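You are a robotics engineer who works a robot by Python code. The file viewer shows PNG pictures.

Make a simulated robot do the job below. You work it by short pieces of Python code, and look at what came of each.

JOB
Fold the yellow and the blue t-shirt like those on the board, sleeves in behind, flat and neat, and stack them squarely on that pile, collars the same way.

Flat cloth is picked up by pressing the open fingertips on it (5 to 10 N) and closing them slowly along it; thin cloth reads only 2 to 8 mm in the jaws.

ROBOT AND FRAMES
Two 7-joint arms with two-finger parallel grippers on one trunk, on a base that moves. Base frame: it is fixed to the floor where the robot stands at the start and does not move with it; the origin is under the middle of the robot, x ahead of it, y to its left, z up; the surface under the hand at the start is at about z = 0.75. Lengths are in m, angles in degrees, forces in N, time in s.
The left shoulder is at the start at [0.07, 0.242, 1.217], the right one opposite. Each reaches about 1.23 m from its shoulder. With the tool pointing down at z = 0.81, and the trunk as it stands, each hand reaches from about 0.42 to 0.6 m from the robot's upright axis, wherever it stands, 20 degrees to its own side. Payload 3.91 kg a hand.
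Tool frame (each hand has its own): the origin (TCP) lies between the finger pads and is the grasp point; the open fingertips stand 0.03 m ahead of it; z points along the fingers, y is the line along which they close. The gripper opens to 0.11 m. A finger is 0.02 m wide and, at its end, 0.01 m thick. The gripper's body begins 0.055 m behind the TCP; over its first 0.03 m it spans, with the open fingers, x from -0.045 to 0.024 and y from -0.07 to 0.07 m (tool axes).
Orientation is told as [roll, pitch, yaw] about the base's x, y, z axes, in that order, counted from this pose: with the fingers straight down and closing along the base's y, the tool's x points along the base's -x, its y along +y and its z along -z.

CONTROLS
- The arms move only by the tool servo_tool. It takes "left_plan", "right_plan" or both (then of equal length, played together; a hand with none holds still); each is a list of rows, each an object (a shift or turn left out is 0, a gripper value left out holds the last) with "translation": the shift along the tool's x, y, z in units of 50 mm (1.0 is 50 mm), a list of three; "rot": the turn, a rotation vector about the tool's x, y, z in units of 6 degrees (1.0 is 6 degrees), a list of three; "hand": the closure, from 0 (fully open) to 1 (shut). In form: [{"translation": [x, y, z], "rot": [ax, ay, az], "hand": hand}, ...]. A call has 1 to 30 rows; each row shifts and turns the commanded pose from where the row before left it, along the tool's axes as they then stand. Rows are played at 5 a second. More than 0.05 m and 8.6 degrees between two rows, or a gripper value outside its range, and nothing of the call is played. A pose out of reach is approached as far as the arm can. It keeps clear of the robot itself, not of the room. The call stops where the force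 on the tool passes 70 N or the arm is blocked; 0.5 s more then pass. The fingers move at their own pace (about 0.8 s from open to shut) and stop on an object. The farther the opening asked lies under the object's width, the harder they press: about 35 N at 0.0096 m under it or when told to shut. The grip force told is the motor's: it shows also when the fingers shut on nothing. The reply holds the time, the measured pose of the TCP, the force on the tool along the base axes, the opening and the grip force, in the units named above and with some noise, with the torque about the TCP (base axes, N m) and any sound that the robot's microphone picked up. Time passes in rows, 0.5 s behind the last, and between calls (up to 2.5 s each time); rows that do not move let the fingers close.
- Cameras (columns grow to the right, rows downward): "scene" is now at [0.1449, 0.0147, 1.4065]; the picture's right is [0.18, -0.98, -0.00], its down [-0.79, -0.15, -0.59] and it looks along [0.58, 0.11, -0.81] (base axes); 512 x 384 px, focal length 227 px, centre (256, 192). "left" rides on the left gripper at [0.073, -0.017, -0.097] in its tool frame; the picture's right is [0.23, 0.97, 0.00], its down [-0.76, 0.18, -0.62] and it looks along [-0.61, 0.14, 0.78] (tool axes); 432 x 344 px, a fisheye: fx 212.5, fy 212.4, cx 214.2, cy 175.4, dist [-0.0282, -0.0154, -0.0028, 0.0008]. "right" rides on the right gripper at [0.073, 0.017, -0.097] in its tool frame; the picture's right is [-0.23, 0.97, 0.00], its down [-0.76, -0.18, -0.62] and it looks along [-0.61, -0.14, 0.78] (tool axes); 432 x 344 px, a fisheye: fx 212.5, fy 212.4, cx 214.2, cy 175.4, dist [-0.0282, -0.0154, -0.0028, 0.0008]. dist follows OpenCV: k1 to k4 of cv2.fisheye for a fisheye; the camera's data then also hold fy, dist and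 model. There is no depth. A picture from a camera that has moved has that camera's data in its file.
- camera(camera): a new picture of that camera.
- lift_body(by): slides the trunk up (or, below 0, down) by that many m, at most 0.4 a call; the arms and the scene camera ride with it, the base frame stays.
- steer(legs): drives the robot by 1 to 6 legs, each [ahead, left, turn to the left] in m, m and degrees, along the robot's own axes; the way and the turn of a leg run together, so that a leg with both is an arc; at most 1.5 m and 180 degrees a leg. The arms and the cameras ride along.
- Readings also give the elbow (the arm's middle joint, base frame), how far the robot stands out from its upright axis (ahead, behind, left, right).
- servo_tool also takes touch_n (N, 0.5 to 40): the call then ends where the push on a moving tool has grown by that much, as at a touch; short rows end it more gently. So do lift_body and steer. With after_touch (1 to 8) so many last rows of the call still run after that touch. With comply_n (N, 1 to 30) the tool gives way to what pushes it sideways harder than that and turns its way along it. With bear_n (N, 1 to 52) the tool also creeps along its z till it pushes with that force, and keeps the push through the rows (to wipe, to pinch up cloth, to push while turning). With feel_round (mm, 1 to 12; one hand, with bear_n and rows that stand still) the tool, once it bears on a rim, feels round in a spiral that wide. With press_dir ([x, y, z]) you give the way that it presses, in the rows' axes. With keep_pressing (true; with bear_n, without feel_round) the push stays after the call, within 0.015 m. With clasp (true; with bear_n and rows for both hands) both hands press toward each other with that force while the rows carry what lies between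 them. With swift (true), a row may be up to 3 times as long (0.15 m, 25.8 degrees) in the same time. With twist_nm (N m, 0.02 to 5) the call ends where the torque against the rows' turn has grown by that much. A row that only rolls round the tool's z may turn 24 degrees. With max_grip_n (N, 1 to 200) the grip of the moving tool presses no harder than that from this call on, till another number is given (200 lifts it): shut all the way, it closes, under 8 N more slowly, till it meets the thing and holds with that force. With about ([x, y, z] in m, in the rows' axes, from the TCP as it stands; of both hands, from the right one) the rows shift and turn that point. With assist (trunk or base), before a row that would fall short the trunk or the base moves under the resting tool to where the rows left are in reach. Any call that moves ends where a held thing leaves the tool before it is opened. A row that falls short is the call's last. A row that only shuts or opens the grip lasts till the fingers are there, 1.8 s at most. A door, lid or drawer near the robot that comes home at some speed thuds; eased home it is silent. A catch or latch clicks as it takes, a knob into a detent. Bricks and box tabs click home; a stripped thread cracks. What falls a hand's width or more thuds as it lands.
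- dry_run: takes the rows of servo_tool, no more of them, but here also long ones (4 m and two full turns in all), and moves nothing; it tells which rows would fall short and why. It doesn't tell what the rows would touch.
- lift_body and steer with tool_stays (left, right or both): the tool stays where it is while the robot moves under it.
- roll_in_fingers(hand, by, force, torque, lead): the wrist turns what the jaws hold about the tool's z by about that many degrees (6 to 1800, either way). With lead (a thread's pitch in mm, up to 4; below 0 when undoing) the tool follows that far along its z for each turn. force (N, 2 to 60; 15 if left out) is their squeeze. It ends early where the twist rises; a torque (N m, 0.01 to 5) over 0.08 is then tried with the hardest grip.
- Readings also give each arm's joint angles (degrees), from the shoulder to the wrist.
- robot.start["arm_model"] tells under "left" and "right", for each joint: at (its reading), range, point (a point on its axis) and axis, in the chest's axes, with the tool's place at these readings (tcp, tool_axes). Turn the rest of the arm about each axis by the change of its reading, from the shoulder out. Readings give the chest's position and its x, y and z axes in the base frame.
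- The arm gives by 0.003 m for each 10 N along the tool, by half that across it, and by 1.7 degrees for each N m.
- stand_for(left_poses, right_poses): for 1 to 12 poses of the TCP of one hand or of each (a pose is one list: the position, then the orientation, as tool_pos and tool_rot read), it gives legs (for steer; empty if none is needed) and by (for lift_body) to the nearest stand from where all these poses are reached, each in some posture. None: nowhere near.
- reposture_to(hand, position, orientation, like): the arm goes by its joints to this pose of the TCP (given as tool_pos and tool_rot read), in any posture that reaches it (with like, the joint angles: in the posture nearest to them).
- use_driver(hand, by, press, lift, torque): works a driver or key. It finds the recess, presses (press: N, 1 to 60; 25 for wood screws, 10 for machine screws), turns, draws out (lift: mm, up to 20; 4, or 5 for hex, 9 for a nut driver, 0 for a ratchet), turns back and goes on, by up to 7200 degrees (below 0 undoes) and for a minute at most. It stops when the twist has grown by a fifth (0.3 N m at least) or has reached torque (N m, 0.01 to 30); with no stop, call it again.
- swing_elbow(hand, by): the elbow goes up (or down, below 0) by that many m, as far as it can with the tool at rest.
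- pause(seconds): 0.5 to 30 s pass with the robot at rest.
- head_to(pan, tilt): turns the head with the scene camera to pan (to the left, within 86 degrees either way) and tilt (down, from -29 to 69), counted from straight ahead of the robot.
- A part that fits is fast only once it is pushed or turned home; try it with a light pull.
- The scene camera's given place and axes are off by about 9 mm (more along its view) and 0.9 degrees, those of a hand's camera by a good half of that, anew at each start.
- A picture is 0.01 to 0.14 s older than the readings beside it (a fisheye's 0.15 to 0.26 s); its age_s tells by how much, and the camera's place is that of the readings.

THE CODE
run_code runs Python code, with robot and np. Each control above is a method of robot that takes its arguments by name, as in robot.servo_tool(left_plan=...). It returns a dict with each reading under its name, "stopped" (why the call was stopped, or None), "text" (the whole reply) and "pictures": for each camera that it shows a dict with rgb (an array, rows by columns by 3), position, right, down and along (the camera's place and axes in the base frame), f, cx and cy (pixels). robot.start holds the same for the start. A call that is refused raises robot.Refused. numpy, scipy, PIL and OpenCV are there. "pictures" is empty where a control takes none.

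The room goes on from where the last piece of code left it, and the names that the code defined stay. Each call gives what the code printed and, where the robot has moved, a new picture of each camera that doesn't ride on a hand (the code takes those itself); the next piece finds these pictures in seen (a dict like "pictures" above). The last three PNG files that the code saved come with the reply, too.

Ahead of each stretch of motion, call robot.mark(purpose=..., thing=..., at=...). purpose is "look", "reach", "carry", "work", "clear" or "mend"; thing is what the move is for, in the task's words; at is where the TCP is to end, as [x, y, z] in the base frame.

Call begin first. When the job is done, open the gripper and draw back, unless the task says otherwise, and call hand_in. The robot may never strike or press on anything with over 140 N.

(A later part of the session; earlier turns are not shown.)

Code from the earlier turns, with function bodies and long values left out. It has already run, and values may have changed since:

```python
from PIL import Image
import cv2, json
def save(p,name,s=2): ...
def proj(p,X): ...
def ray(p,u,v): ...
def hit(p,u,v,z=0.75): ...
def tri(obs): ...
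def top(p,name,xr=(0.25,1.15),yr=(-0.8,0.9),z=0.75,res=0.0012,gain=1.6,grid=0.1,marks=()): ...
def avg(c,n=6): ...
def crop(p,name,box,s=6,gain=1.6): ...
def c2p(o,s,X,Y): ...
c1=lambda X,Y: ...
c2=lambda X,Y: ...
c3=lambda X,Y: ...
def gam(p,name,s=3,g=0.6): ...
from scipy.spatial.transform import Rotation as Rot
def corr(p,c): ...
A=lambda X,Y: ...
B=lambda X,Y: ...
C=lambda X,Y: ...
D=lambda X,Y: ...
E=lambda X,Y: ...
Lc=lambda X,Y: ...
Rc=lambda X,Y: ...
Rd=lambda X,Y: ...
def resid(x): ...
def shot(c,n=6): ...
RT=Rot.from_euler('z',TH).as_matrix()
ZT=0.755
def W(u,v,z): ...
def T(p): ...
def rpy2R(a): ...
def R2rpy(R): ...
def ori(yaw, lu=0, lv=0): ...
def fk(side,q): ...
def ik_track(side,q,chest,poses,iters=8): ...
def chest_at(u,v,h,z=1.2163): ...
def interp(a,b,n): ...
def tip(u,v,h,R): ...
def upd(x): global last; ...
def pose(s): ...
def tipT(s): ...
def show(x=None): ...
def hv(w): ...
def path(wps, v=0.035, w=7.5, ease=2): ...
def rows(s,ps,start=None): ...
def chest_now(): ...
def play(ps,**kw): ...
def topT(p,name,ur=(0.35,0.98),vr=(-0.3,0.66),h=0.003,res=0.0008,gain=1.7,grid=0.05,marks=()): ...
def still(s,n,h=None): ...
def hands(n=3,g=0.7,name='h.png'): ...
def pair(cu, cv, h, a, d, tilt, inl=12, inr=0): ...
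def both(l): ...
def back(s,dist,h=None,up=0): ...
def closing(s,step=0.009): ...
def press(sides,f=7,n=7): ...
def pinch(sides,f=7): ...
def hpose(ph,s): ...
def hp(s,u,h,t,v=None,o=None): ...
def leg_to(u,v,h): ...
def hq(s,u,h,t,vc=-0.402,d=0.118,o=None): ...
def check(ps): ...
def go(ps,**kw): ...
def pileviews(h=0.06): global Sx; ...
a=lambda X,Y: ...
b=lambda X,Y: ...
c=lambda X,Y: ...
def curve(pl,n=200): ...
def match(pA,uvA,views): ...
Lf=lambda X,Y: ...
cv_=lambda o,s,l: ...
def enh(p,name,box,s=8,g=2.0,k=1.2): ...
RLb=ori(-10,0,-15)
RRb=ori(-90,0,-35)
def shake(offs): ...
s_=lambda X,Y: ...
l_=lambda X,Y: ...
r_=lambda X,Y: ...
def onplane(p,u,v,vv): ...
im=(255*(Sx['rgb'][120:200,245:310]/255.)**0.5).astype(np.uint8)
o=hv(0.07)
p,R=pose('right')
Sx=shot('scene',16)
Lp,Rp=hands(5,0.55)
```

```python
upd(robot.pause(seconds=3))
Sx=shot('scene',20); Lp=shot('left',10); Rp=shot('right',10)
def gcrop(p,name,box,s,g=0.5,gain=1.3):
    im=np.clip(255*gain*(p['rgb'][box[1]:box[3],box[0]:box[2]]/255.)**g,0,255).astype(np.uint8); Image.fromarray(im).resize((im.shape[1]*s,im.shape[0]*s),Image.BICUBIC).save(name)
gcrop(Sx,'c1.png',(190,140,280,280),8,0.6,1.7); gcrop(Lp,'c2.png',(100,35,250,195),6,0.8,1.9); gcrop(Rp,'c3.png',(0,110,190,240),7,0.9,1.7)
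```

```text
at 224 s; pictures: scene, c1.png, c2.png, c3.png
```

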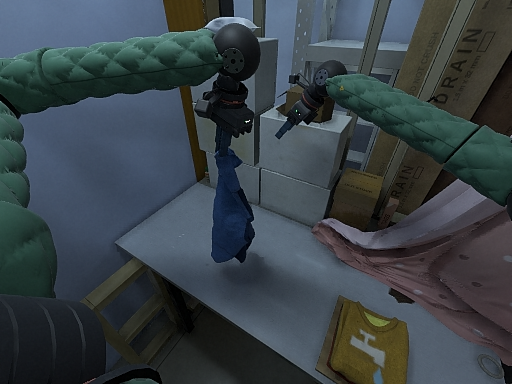

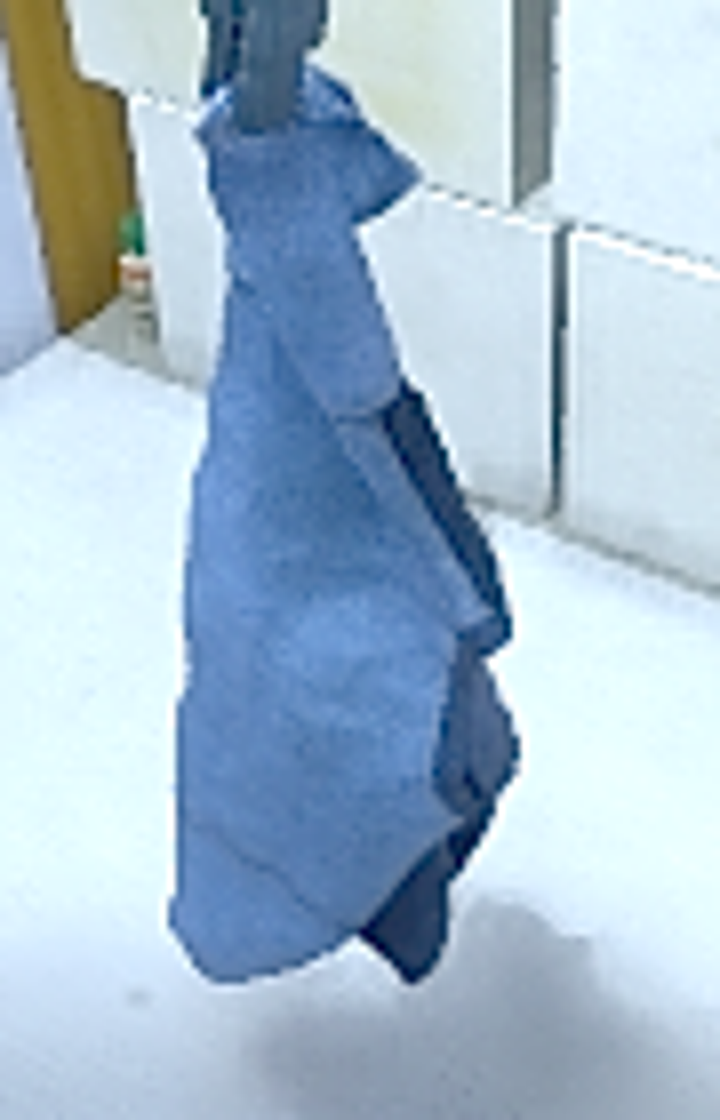

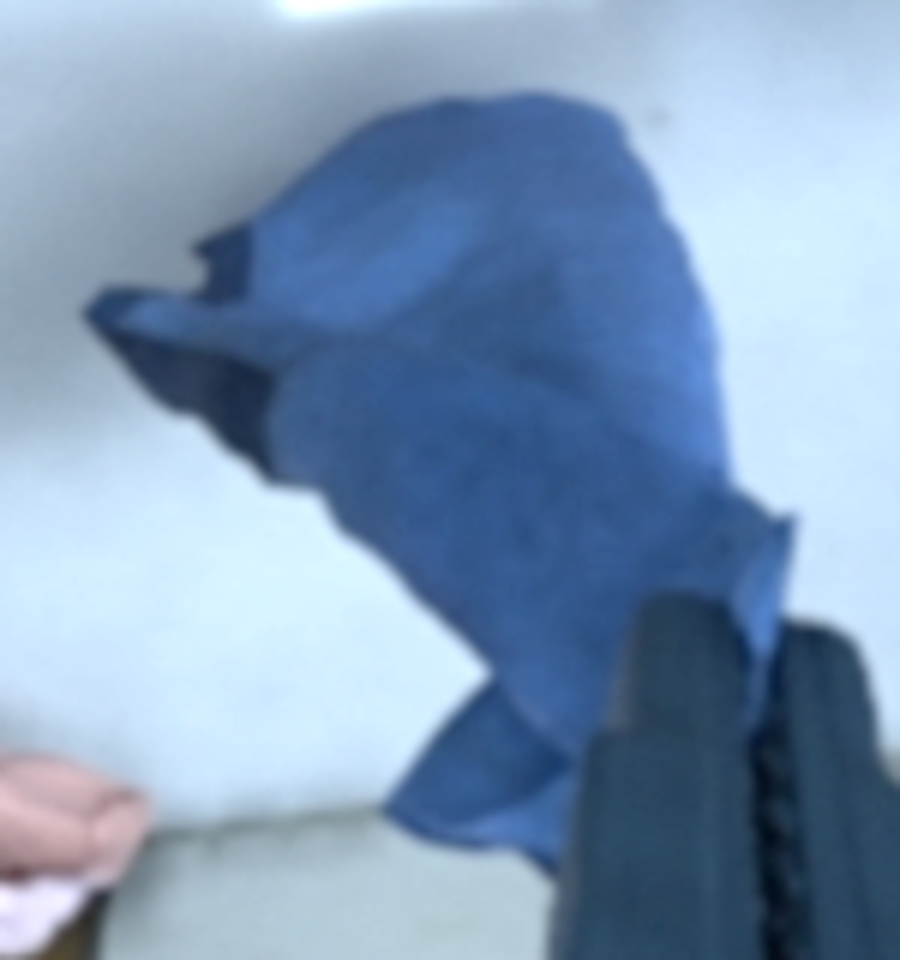

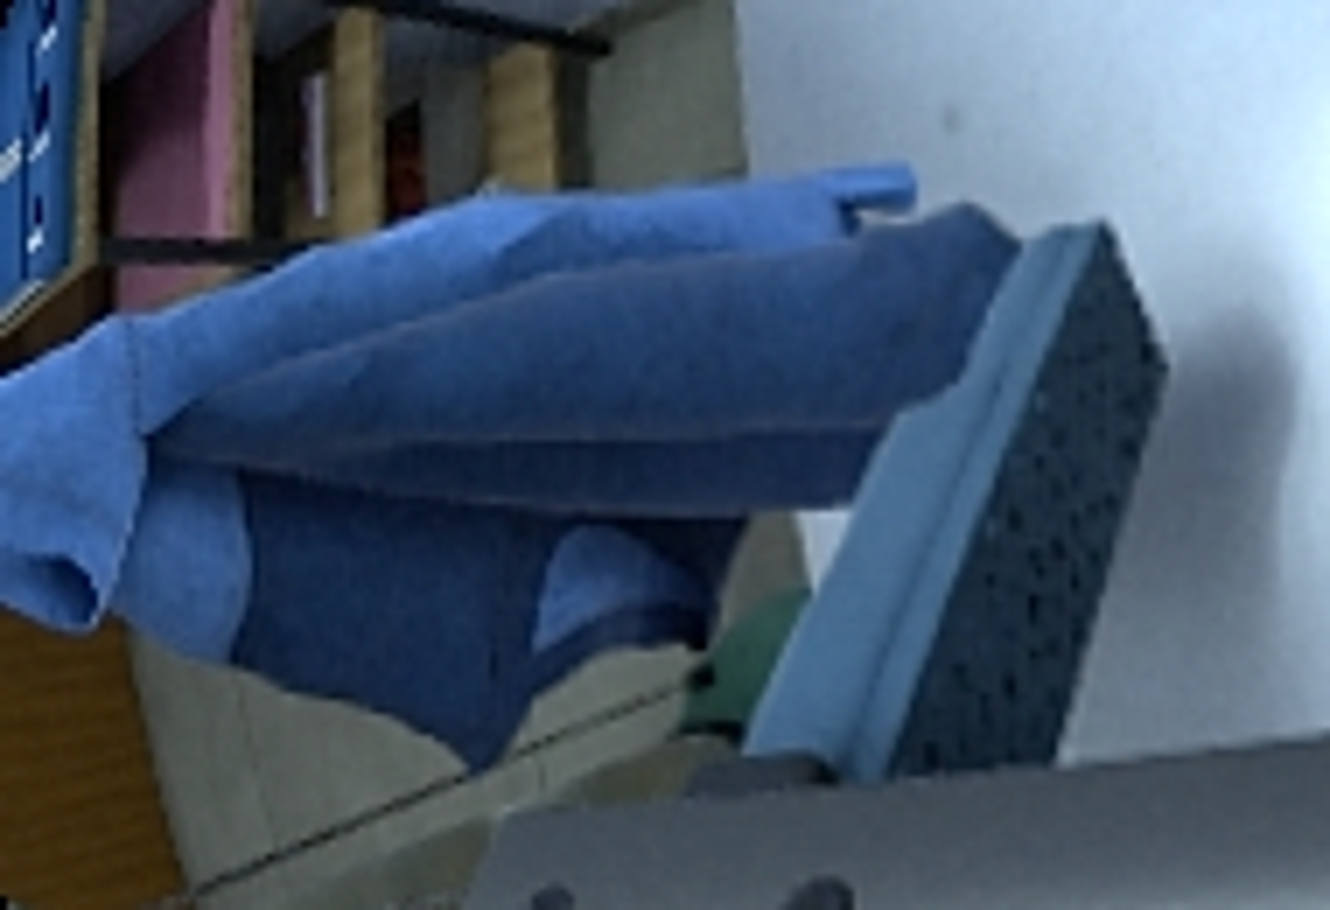

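```python
s_=lambda X,Y:(Sx,*c2p((190,140),8,X,Y)); l_=lambda X,Y:(Lp,*c2p((100,35),6,X,Y)); r_=lambda X,Y:(Rp,*c2p((0,110),7,X,Y))
for n,o in [('collar1',[s_(508,645),l_(85,315),r_(480,775)]),('collar2',[s_(465,865),l_(195,248),r_(700,645)]),('slv',[s_(172,915),r_(912,185)]),('slv2',[s_(225,980),r_(912,185)]),('cuff',[s_(420,178),l_(385,812),r_(95,630)])]:
    X,e=tri(o); print(n,(T(X)-[0,0,ZT]).round(3),e)
im=np.clip(255*1.5*(Rp['rgb']/255.)**0.8,0,255).astype(np.uint8); im=cv2.resize(im[110:240,0:230],None,fx=6,fy=6,interpolation=cv2.INTER_CUBIC)
for n,x,col in [('low',(415,980),(255,0,0)),('mid',(520,755),(0,255,0)),('slv',(172,915),(255,255,0))]:
    for h in np.arange(0.0,0.36,0.02):
        X=hit(*s_(*x),ZT+h); q=(proj(Rp,X)-[0,110]+.5)*6; cv2.circle(im,tuple(int(k) for k in q),3,col,-1)
        if round(h*100)%4==0: cv2.putText(im,'%.2f'%h,tuple(int(k) for k in q),0,0.45,col,1)
    print(n,[ (T(hit(*s_(*x),ZT+h))-[0,0,ZT]).round(3) for h in (0.05,0.1,0.15,0.2,0.25)])
Image.fromarray(im).save('c1.png')
```

```text
collar1 [ 0.51  -0.019  0.367] [array([0.7, 0.2]), array([0.1, 0. ]), array([-0.6, -0.8])]
collar2 [ 0.51  -0.004  0.25 ] [array([ 2.1, -1.9]), array([ 0.5, -4.6]), array([ 0.7, -0.9])]
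slv [0.52  0.169 0.074] [array([2.5, 1. ]), array([-1.8, -2.8])]
slv2 [0.515 0.157 0.049] [array([-1.9, -0.9]), array([1.2, 2.1])]
cuff [0.553 0.039 0.508] [array([0.9, 0.4]), array([-1.8, -0.2]), array([-1.2, -2.7])]
low [array([0.562, 0.068, 0.05 ]), array([0.533, 0.048, 0.1  ]), array([0.505, 0.027, 0.15 ]), array([0.477, 0.006, 0.2  ]), array([ 0.449, -0.014,  0.25 ])]
mid [array([0.711, 0.098, 0.05 ]), array([0.672, 0.075, 0.1  ]), array([0.634, 0.053, 0.15 ]), array([0.596, 0.03 , 0.2  ]), array([0.558, 0.007, 0.25 ])]
slv [array([0.531, 0.194, 0.05 ]), array([0.505, 0.165, 0.1  ]), array([0.479, 0.136, 0.15 ]), array([0.453, 0.107, 0.2  ]), array([0.426, 0.078, 0.25 ])]
at 224 s; pictures: c1.png
```

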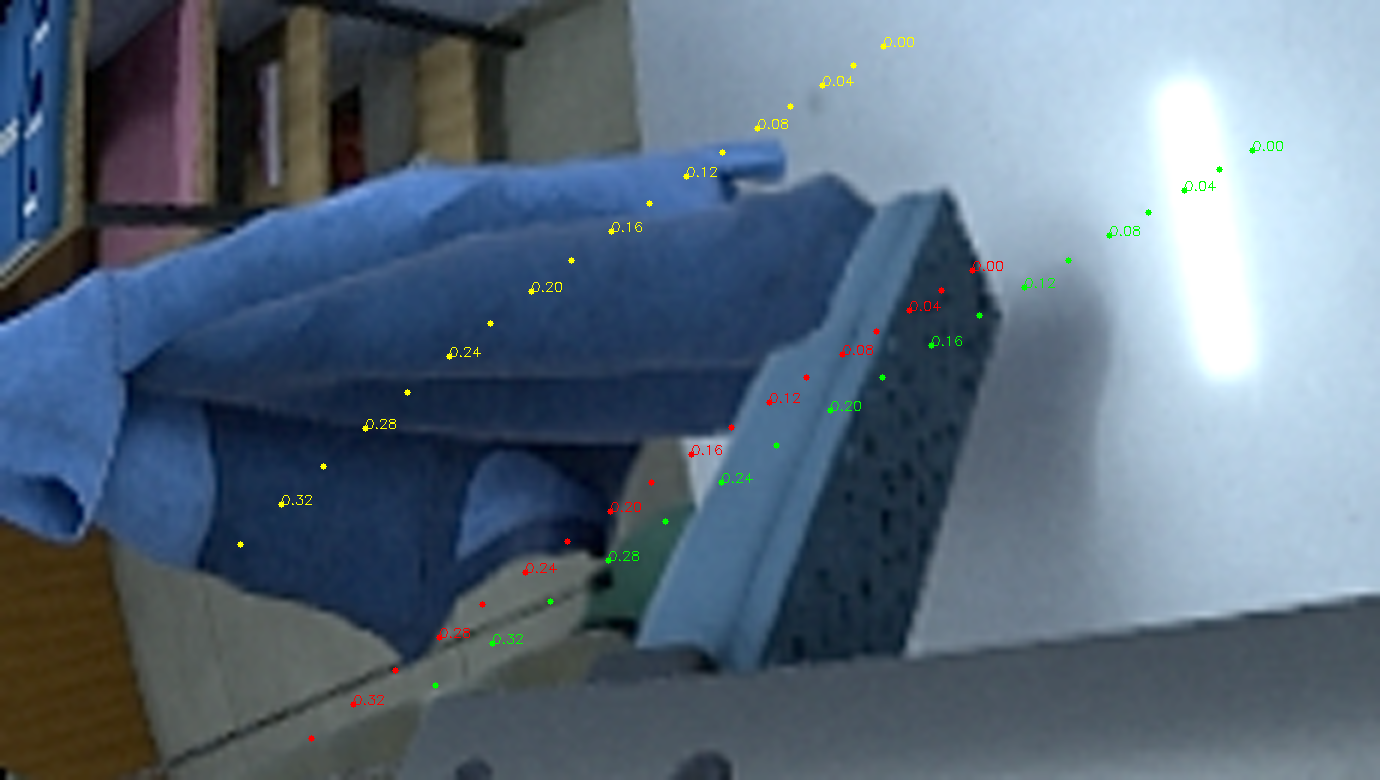

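```python
robot.mark(purpose='reach',thing='the hanging hem corner of the blue t-shirt',at=W(0.61,0.03,0.94).tolist())
Rg=ori(-90,0,-68)
go(path({'right':[tip(.74,-.06,.33,ori(-90,0,-52)),tip(.665,-.10,.21,Rg)]},v=0.035))
Sx=shot('scene',20); Rp=shot('right',10); Lp=shot('left',10)
gcrop(Sx,'c1.png',(190,140,330,280),7,0.6,1.7); gcrop(Rp,'c3.png',(0,0,330,240),4,0.7,1.7)
```

```text
right 13 rows; elbow min [ 0.44 -0.75  1.04] max [ 0.59 -0.53  1.32] q [ 50.  27. -72. 101. -84.  35. -44.] err 0.0
every row is in reach
t 227.9 stopped None base [-0.055, -0.2955, -7.1] chest z 1.3457
  left tip [0.5185 0.079  0.5359] rot [14.7, 2.4, -16.7] F [0.0, 0.3, -0.5] w 0.0026 gf 34.3 elbowT [0.25 0.44 1.44] q [117, 71, -98, 132, 100, -110, 51]
  right tip [ 0.6631 -0.098   0.2105] rot [-0.1, 68.1, -97.3] F [0.1, -0.1, 0.6] w 0.07 gf 0.1 elbowT [ 0.44 -0.76  1.04] q [50, 27, -73, 102, -86, 34, -42]
  >> ["right joints allow a turn about the tool's z of: [340.0, -130.0]"]
at 228 s; pictures: scene, c1.png, c3.png
```

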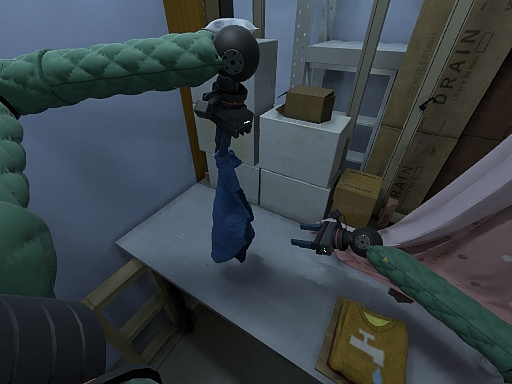

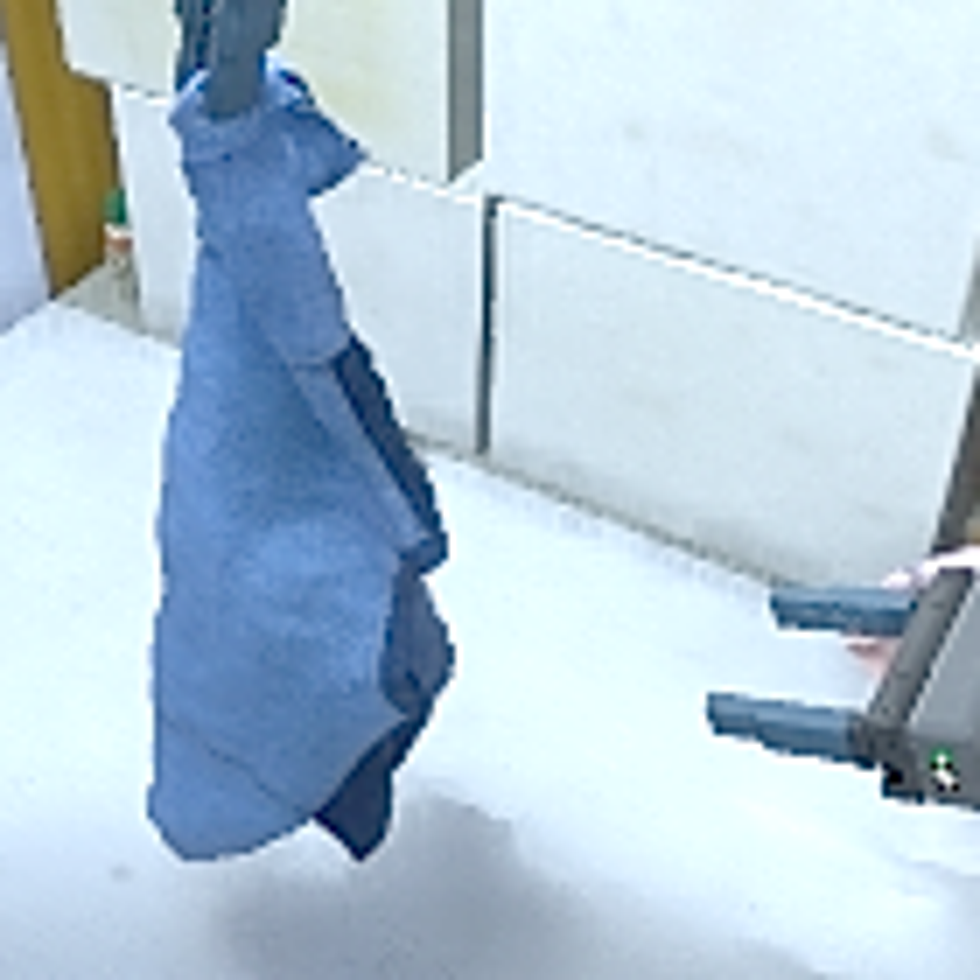

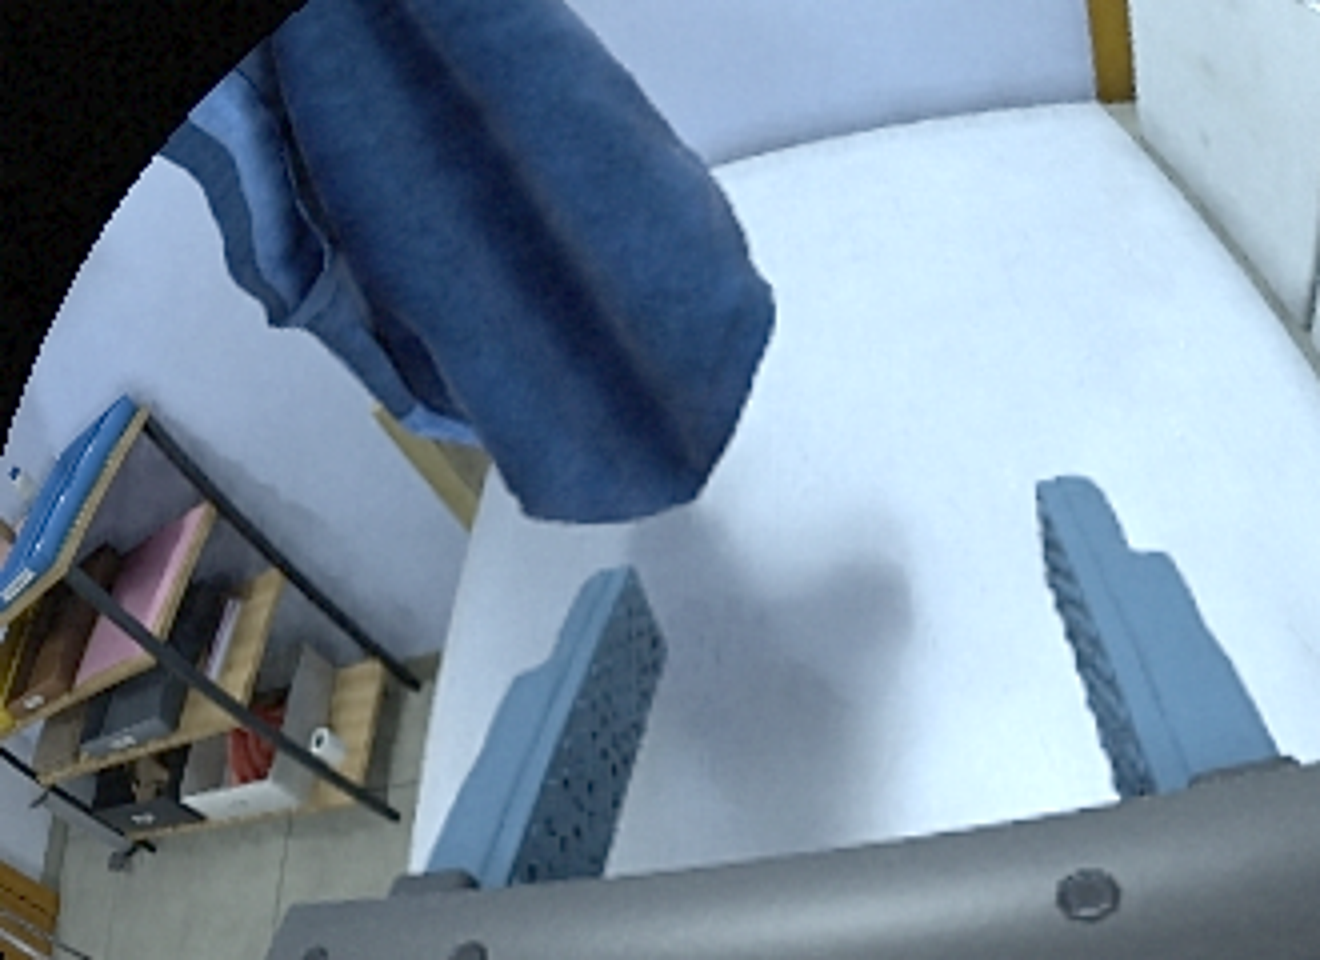

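```python
Rp_old=r_(0,0)[0]
s_=lambda X,Y:(Sx,*c2p((190,140),7,X,Y)); r_=lambda X,Y:(Rp,*c2p((0,0),4,X,Y))
for n,o in [('A',[s_(455,660),r_(775,300)]),('B',[s_(455,660),r_(700,495)]),('C',[s_(362,858),r_(525,512)]),('C-B',[s_(362,858),r_(700,495)]),('col',[s_(405,715),r_(272,322)])]:
    X,e=tri(o); print(n,(T(X)-[0,0,ZT]).round(3),e)
def epi(src,pts,dst,box,s,hs,gain=1.6,g=0.7):
    im=np.clip(255*gain*(dst['rgb']/255.)**g,0,255).astype(np.uint8); im=cv2.resize(im[box[1]:box[3],box[0]:box[2]],None,fx=s,fy=s,interpolation=cv2.INTER_CUBIC)
    for x,col in zip(pts,[(255,0,0),(0,255,0),(255,255,0),(255,0,255)]):
        for h in hs:
            q=(proj(dst,hit(*src(*x),ZT+h))-box[:2]+.5)*s; q=tuple(int(k) for k in q); cv2.circle(im,q,3,col,-1); cv2.putText(im,'%.2f'%h,q,0,0.45,col,1)
    return im
Image.fromarray(epi(r_,[(775,300),(700,495),(525,512)],Sx,(190,170,300,290),8,np.arange(0.02,0.27,0.02))).save('c1.png')
Image.fromarray(epi(r_,[(775,300),(700,495),(525,512)],Rp_old,(0,110,230,240),6,np.arange(0.02,0.27,0.02))).save('c2.png')
```

```text
A [0.636 0.054 0.162] [array([-0.3, -2.3]), array([-2.2,  5.5])]
B [0.614 0.025 0.149] [array([3.2, 6.9]), array([  3.5, -20.2])]
C [0.522 0.038 0.119] [array([0.2, 0.3]), array([ 0.2, -0.8])]
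C-B [0.569 0.077 0.051] [array([-0.9, -2.6]), array([-1.4,  5.3])]
col [0.512 0.003 0.259] [array([0.2, 0.7]), array([ 0.5, -1.9])]
at 228 s; pictures: c1.png, c2.png
```

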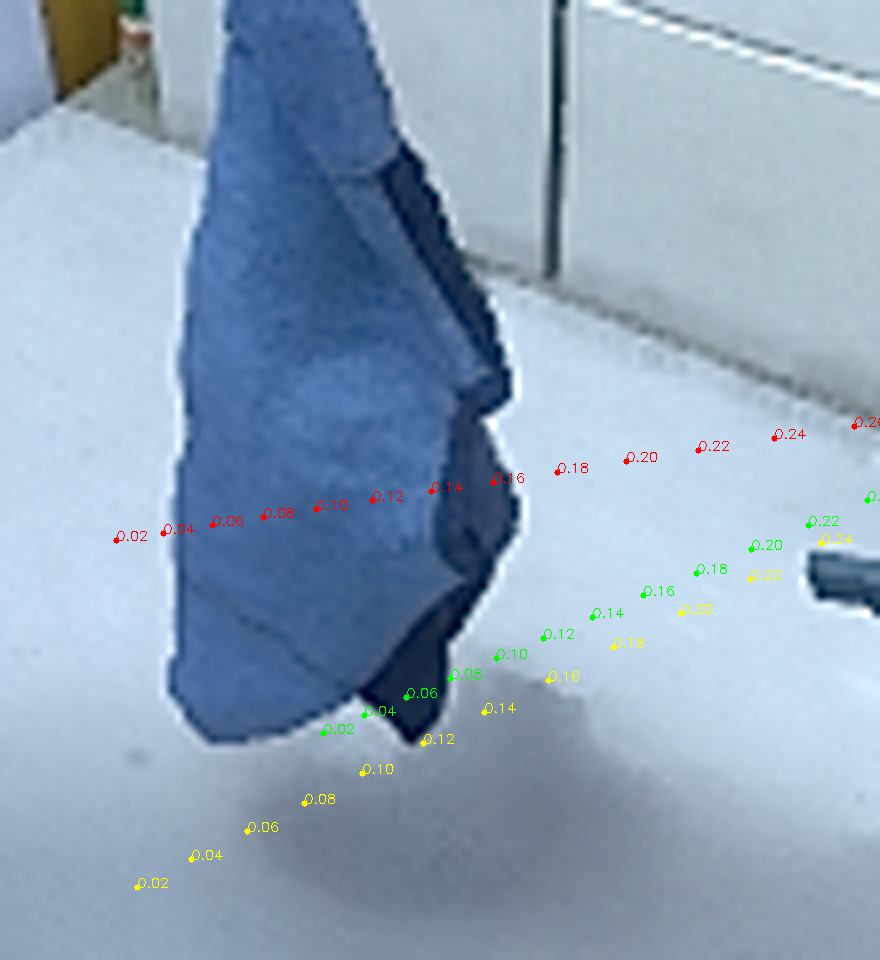

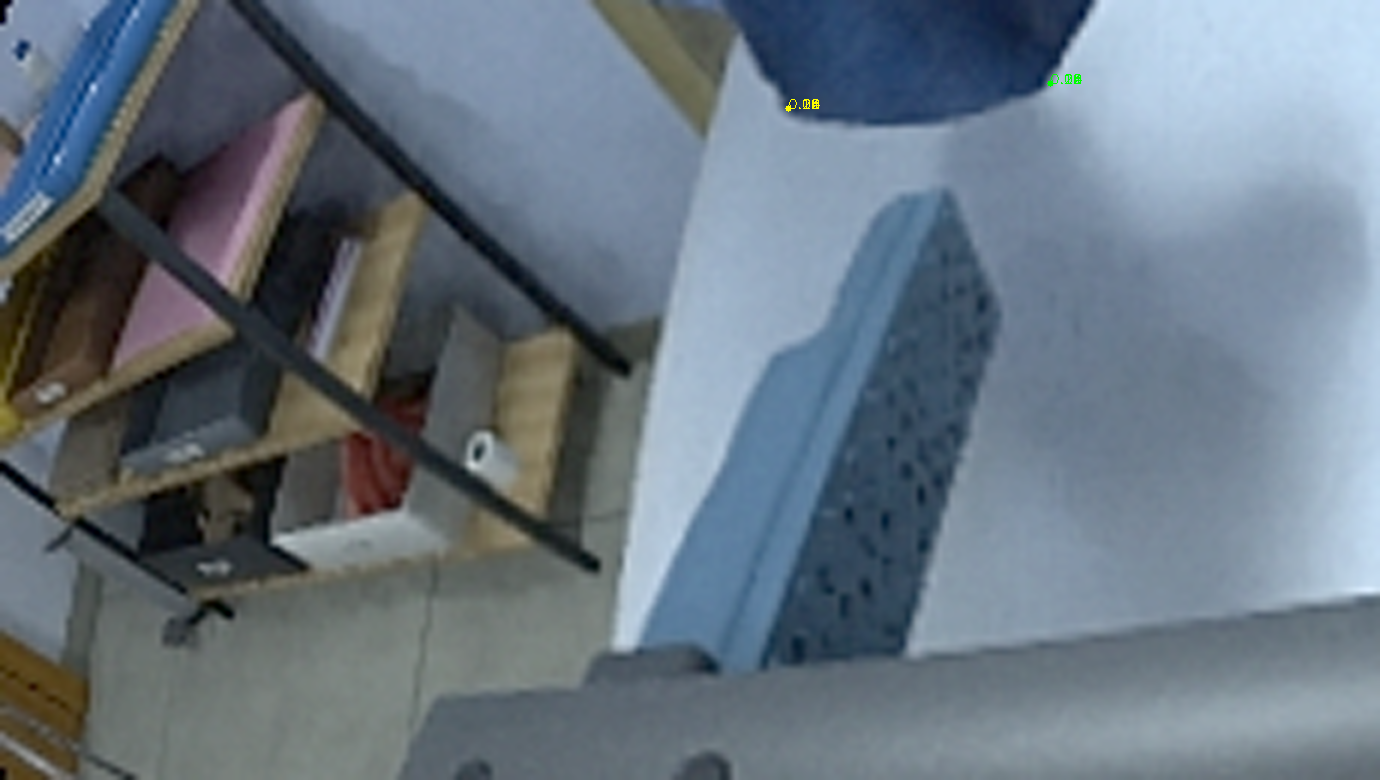

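```python
robot.mark(purpose='look',thing='the hidden side of the hanging blue t-shirt',at=pose('left')[0].tolist())
go(path({'left':[tip(.525,.085,.536,ori(-80,0,-8)),tip(.53,.09,.536,ori(-140,0,0))]},v=0.03,w=7))
upd(robot.pause(seconds=3))
Sx=shot('scene',20); Rp=shot('right',10); Lp=shot('left',10)
gcrop(Sx,'c1.png',(180,140,310,280),7,0.6,1.7); gcrop(Rp,'c3.png',(0,0,330,240),4,0.7,1.7); gcrop(Lp,'c2.png',(90,20,340,220),4,0.8,1.9)
```

```text
left 21 rows; elbow min [0.21 0.44 1.4 ] max [0.25 0.46 1.44] q [ 111.   76.  -92.  127.  105. -101.  -87.] err 0.0001
every row is in reach
t 233.2 stopped None base [-0.0549, -0.2955, -7.1] chest z 1.3453
  left tip [0.5315 0.0914 0.5352] rot [0.0, -0.1, -146.9] F [0.2, 0.4, -0.4] w 0.0026 gf 35.3 elbowT [0.2  0.46 1.4 ] q [111, 76, -91, 129, 106, -102, -86]
  right tip [ 0.6633 -0.098   0.2104] rot [-0.1, 68.0, -97.3] F [-0.6, 0.1, 0.4] w 0.07 gf 0.0 elbowT [ 0.44 -0.76  1.04] q [50, 27, -73, 102, -86, 34, -42]
  >> ["left joints allow a turn about the tool's z of: [80.0, -260.0]"]
at 236 s; pictures: scene, c1.png, c3.png, c2.png
```

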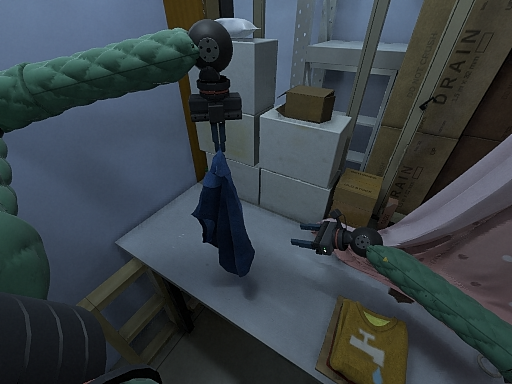

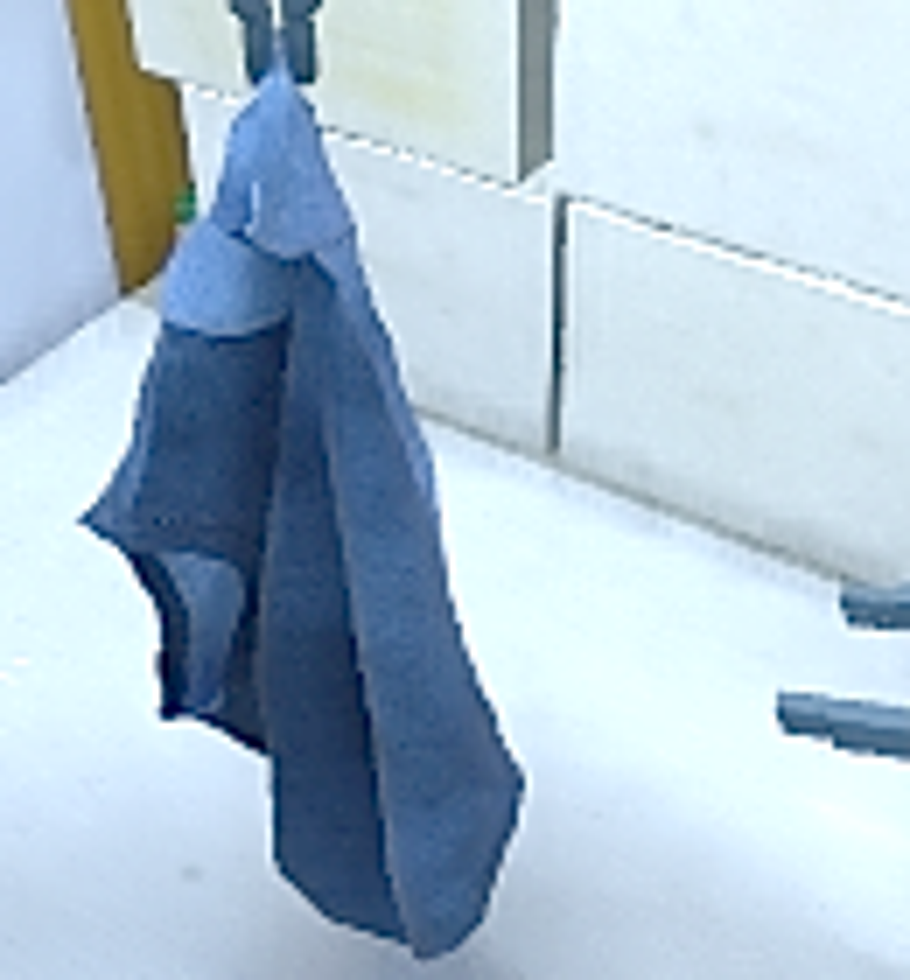

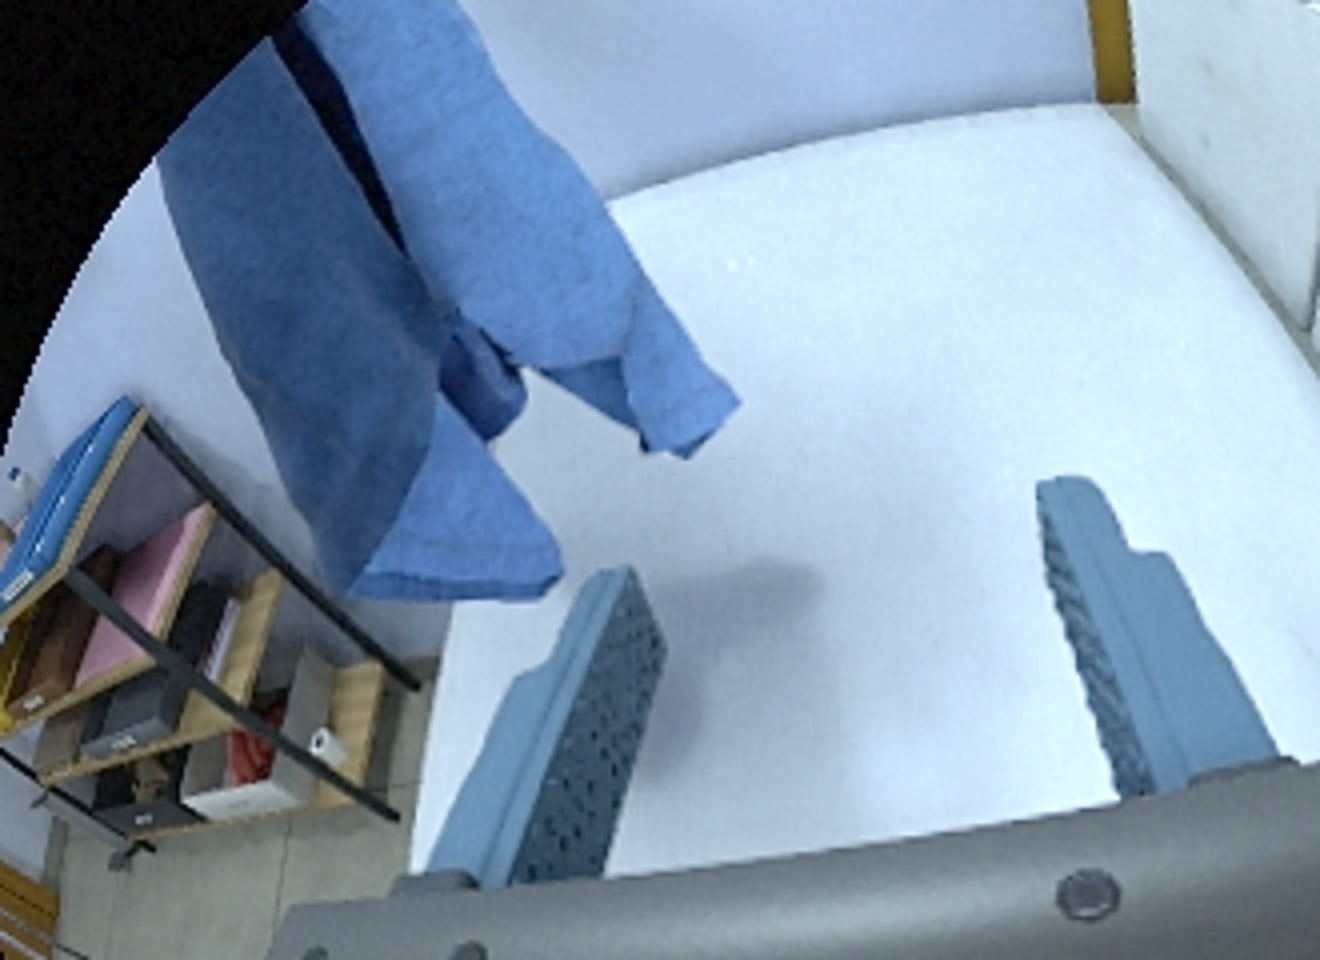

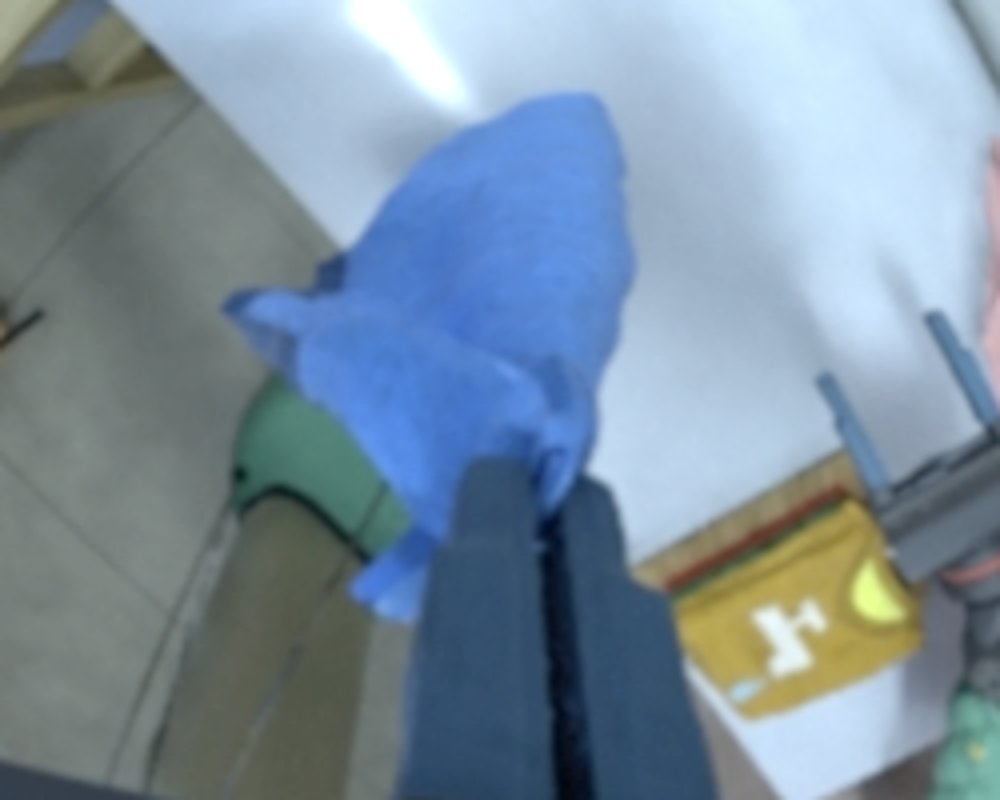

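```python
Rp=shot('right',30)
gcrop(Rp,'c3.png',(70,40,190,160),9,0.6,1.9); enh(Rp,'c2.png',(85,55,165,135),13,3.2,0.9)
s_=lambda X,Y:(Sx,*c2p((180,140),7,X,Y)); r_=lambda X,Y:(Rp,*c2p((0,0),4,X,Y))
Image.fromarray(epi(r_,[(440,370),(350,595),(560,560),(250,385)],Sx,(190,170,300,290),8,np.arange(0.04,0.32,0.02))).save('c1.png')
```

```text
at 236 s; pictures: c3.png, c2.png, c1.png
```

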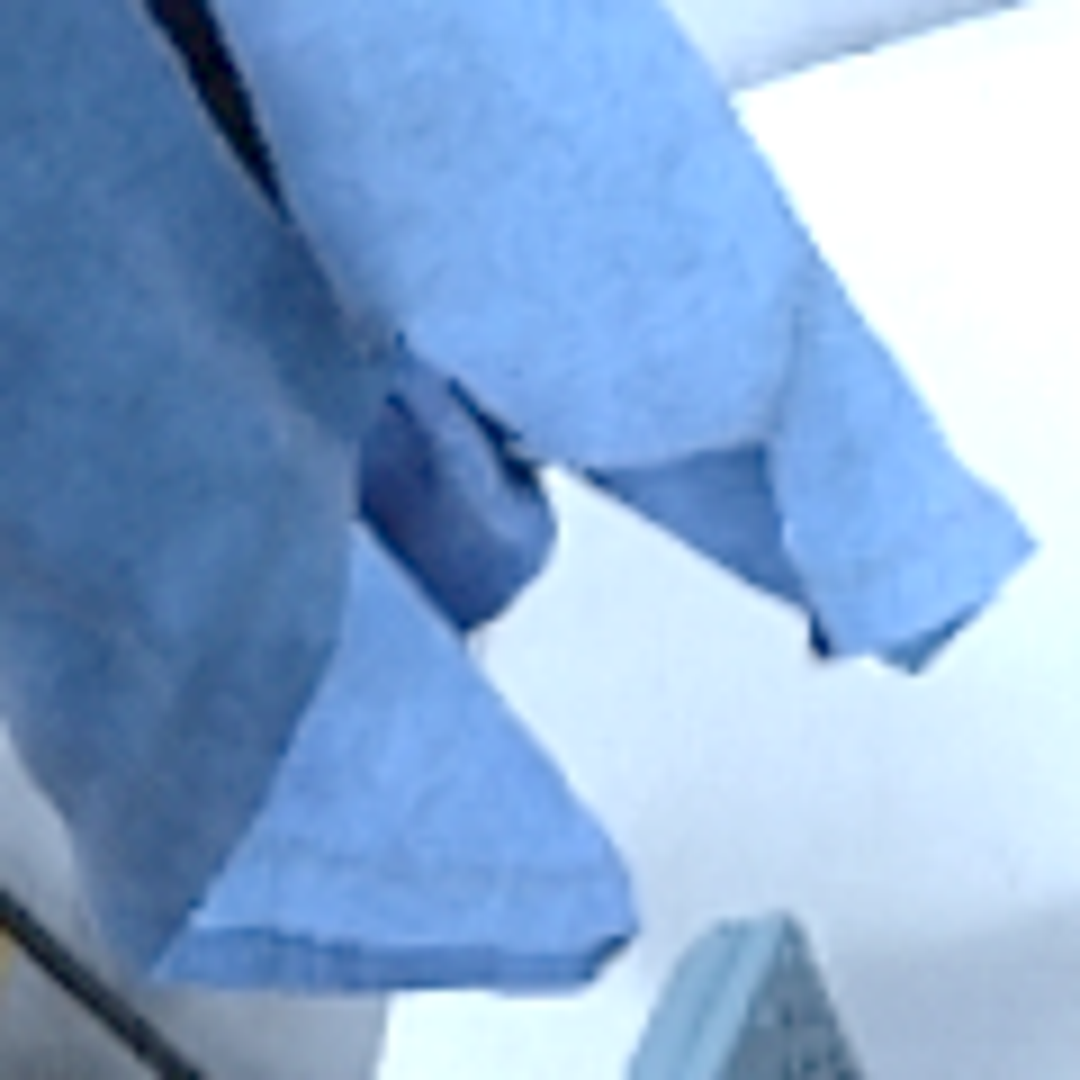

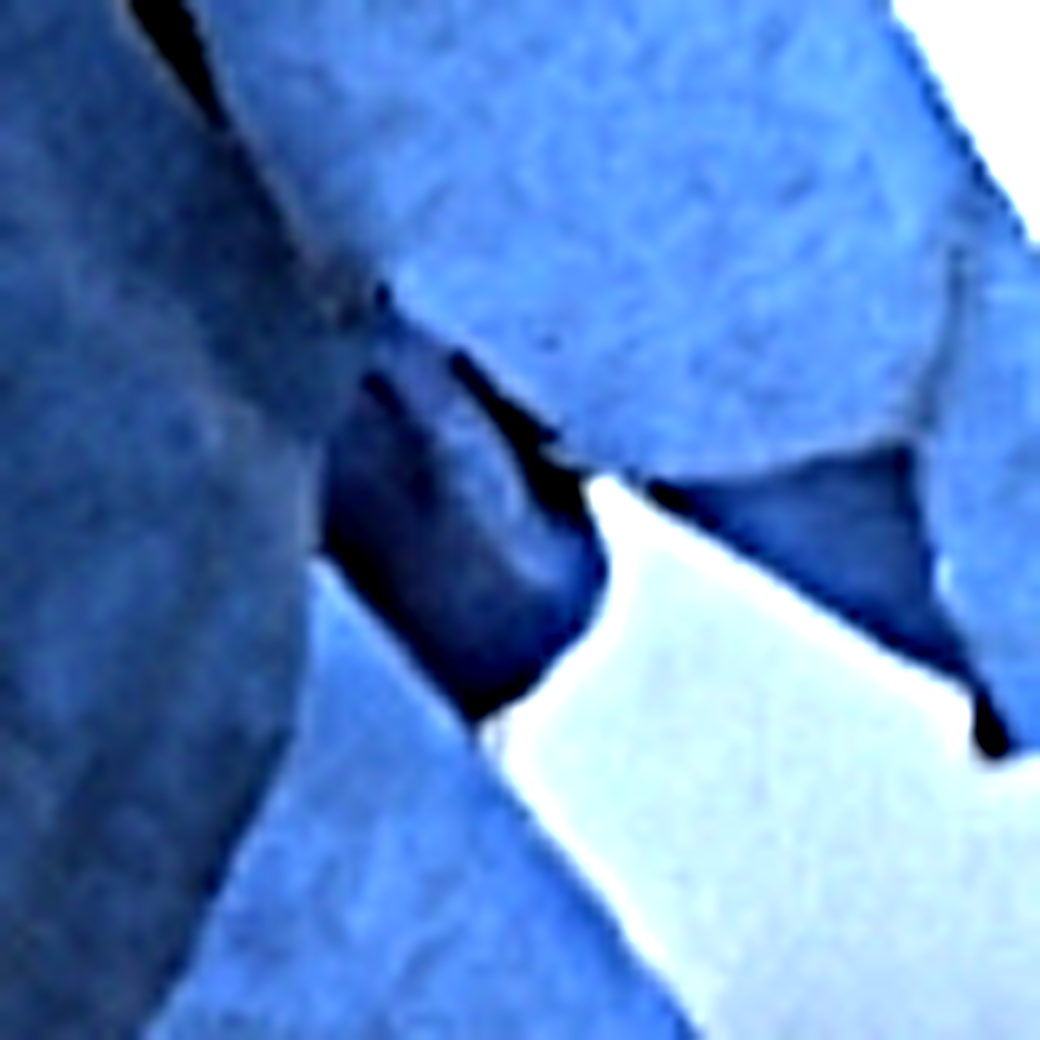

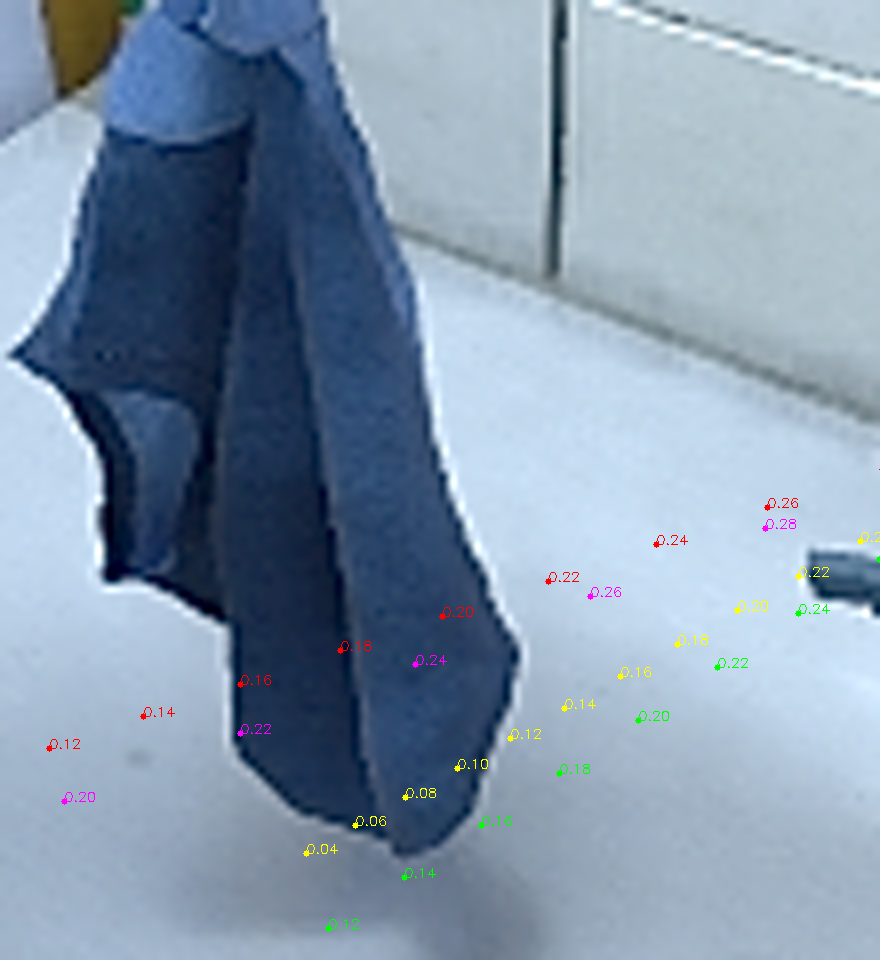

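```python
print([ (T(hit(*r_(440,370),ZT+h))-[0,0,ZT]).round(3) for h in (0.19,0.21,0.23)])
Ra=Rp
robot.mark(purpose='mend',thing='unhook the hem corners of the blue t-shirt',at=W(0.56,0.04,0.93).tolist())
def aim(az,el):
    # fingers point along azimuth az (from +u, to the left), el degrees below level; camera on top
    return RT@Rot.from_euler('z',az-90,degrees=True).as_matrix()@RT.T@ori(-90,0,-(90-el))
go(path({'right':[tip(.66,-.02,.185,aim(135,18))]},v=0.025,w=6))
Rb=shot('right',20); Sx=shot('scene',10)
gcrop(Rb,'c3.png',(0,0,330,240),4,0.6,1.6); gcrop(Sx,'c1.png',(180,140,310,280),7,0.6,1.7)
```

```text
[array([0.521, 0.047, 0.19 ]), array([0.545, 0.011, 0.21 ]), array([ 0.569, -0.026,  0.23 ])]
right 10 rows; elbow min [ 0.44 -0.74  1.02] max [ 0.49 -0.56  1.04] q [ 54.   5. -69.  66. -57.  81. -88.] err 0.0
every row is in reach
t 238.7 stopped None base [-0.055, -0.2955, -7.1] chest z 1.3452
  left tip [0.5314 0.0907 0.5353] rot [0.0, -0.1, -146.9] F [0.1, 0.5, -0.2] w 0.0026 gf 34.8 elbowT [0.21 0.46 1.4 ] q [111, 76, -91, 129, 106, -102, -86]
  right tip [ 0.6599 -0.0203  0.1847] rot [-0.2, 72.0, -52.3] F [-0.2, -0.2, 0.0] w 0.07 gf 0.0 elbowT [ 0.49 -0.57  1.04] q [54, 6, -69, 69, -58, 80, -87]
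  >> ["right joints allow a turn about the tool's z of: [300.0, -90.0]"]
at 239 s; pictures: scene, c3.png, c1.png
```

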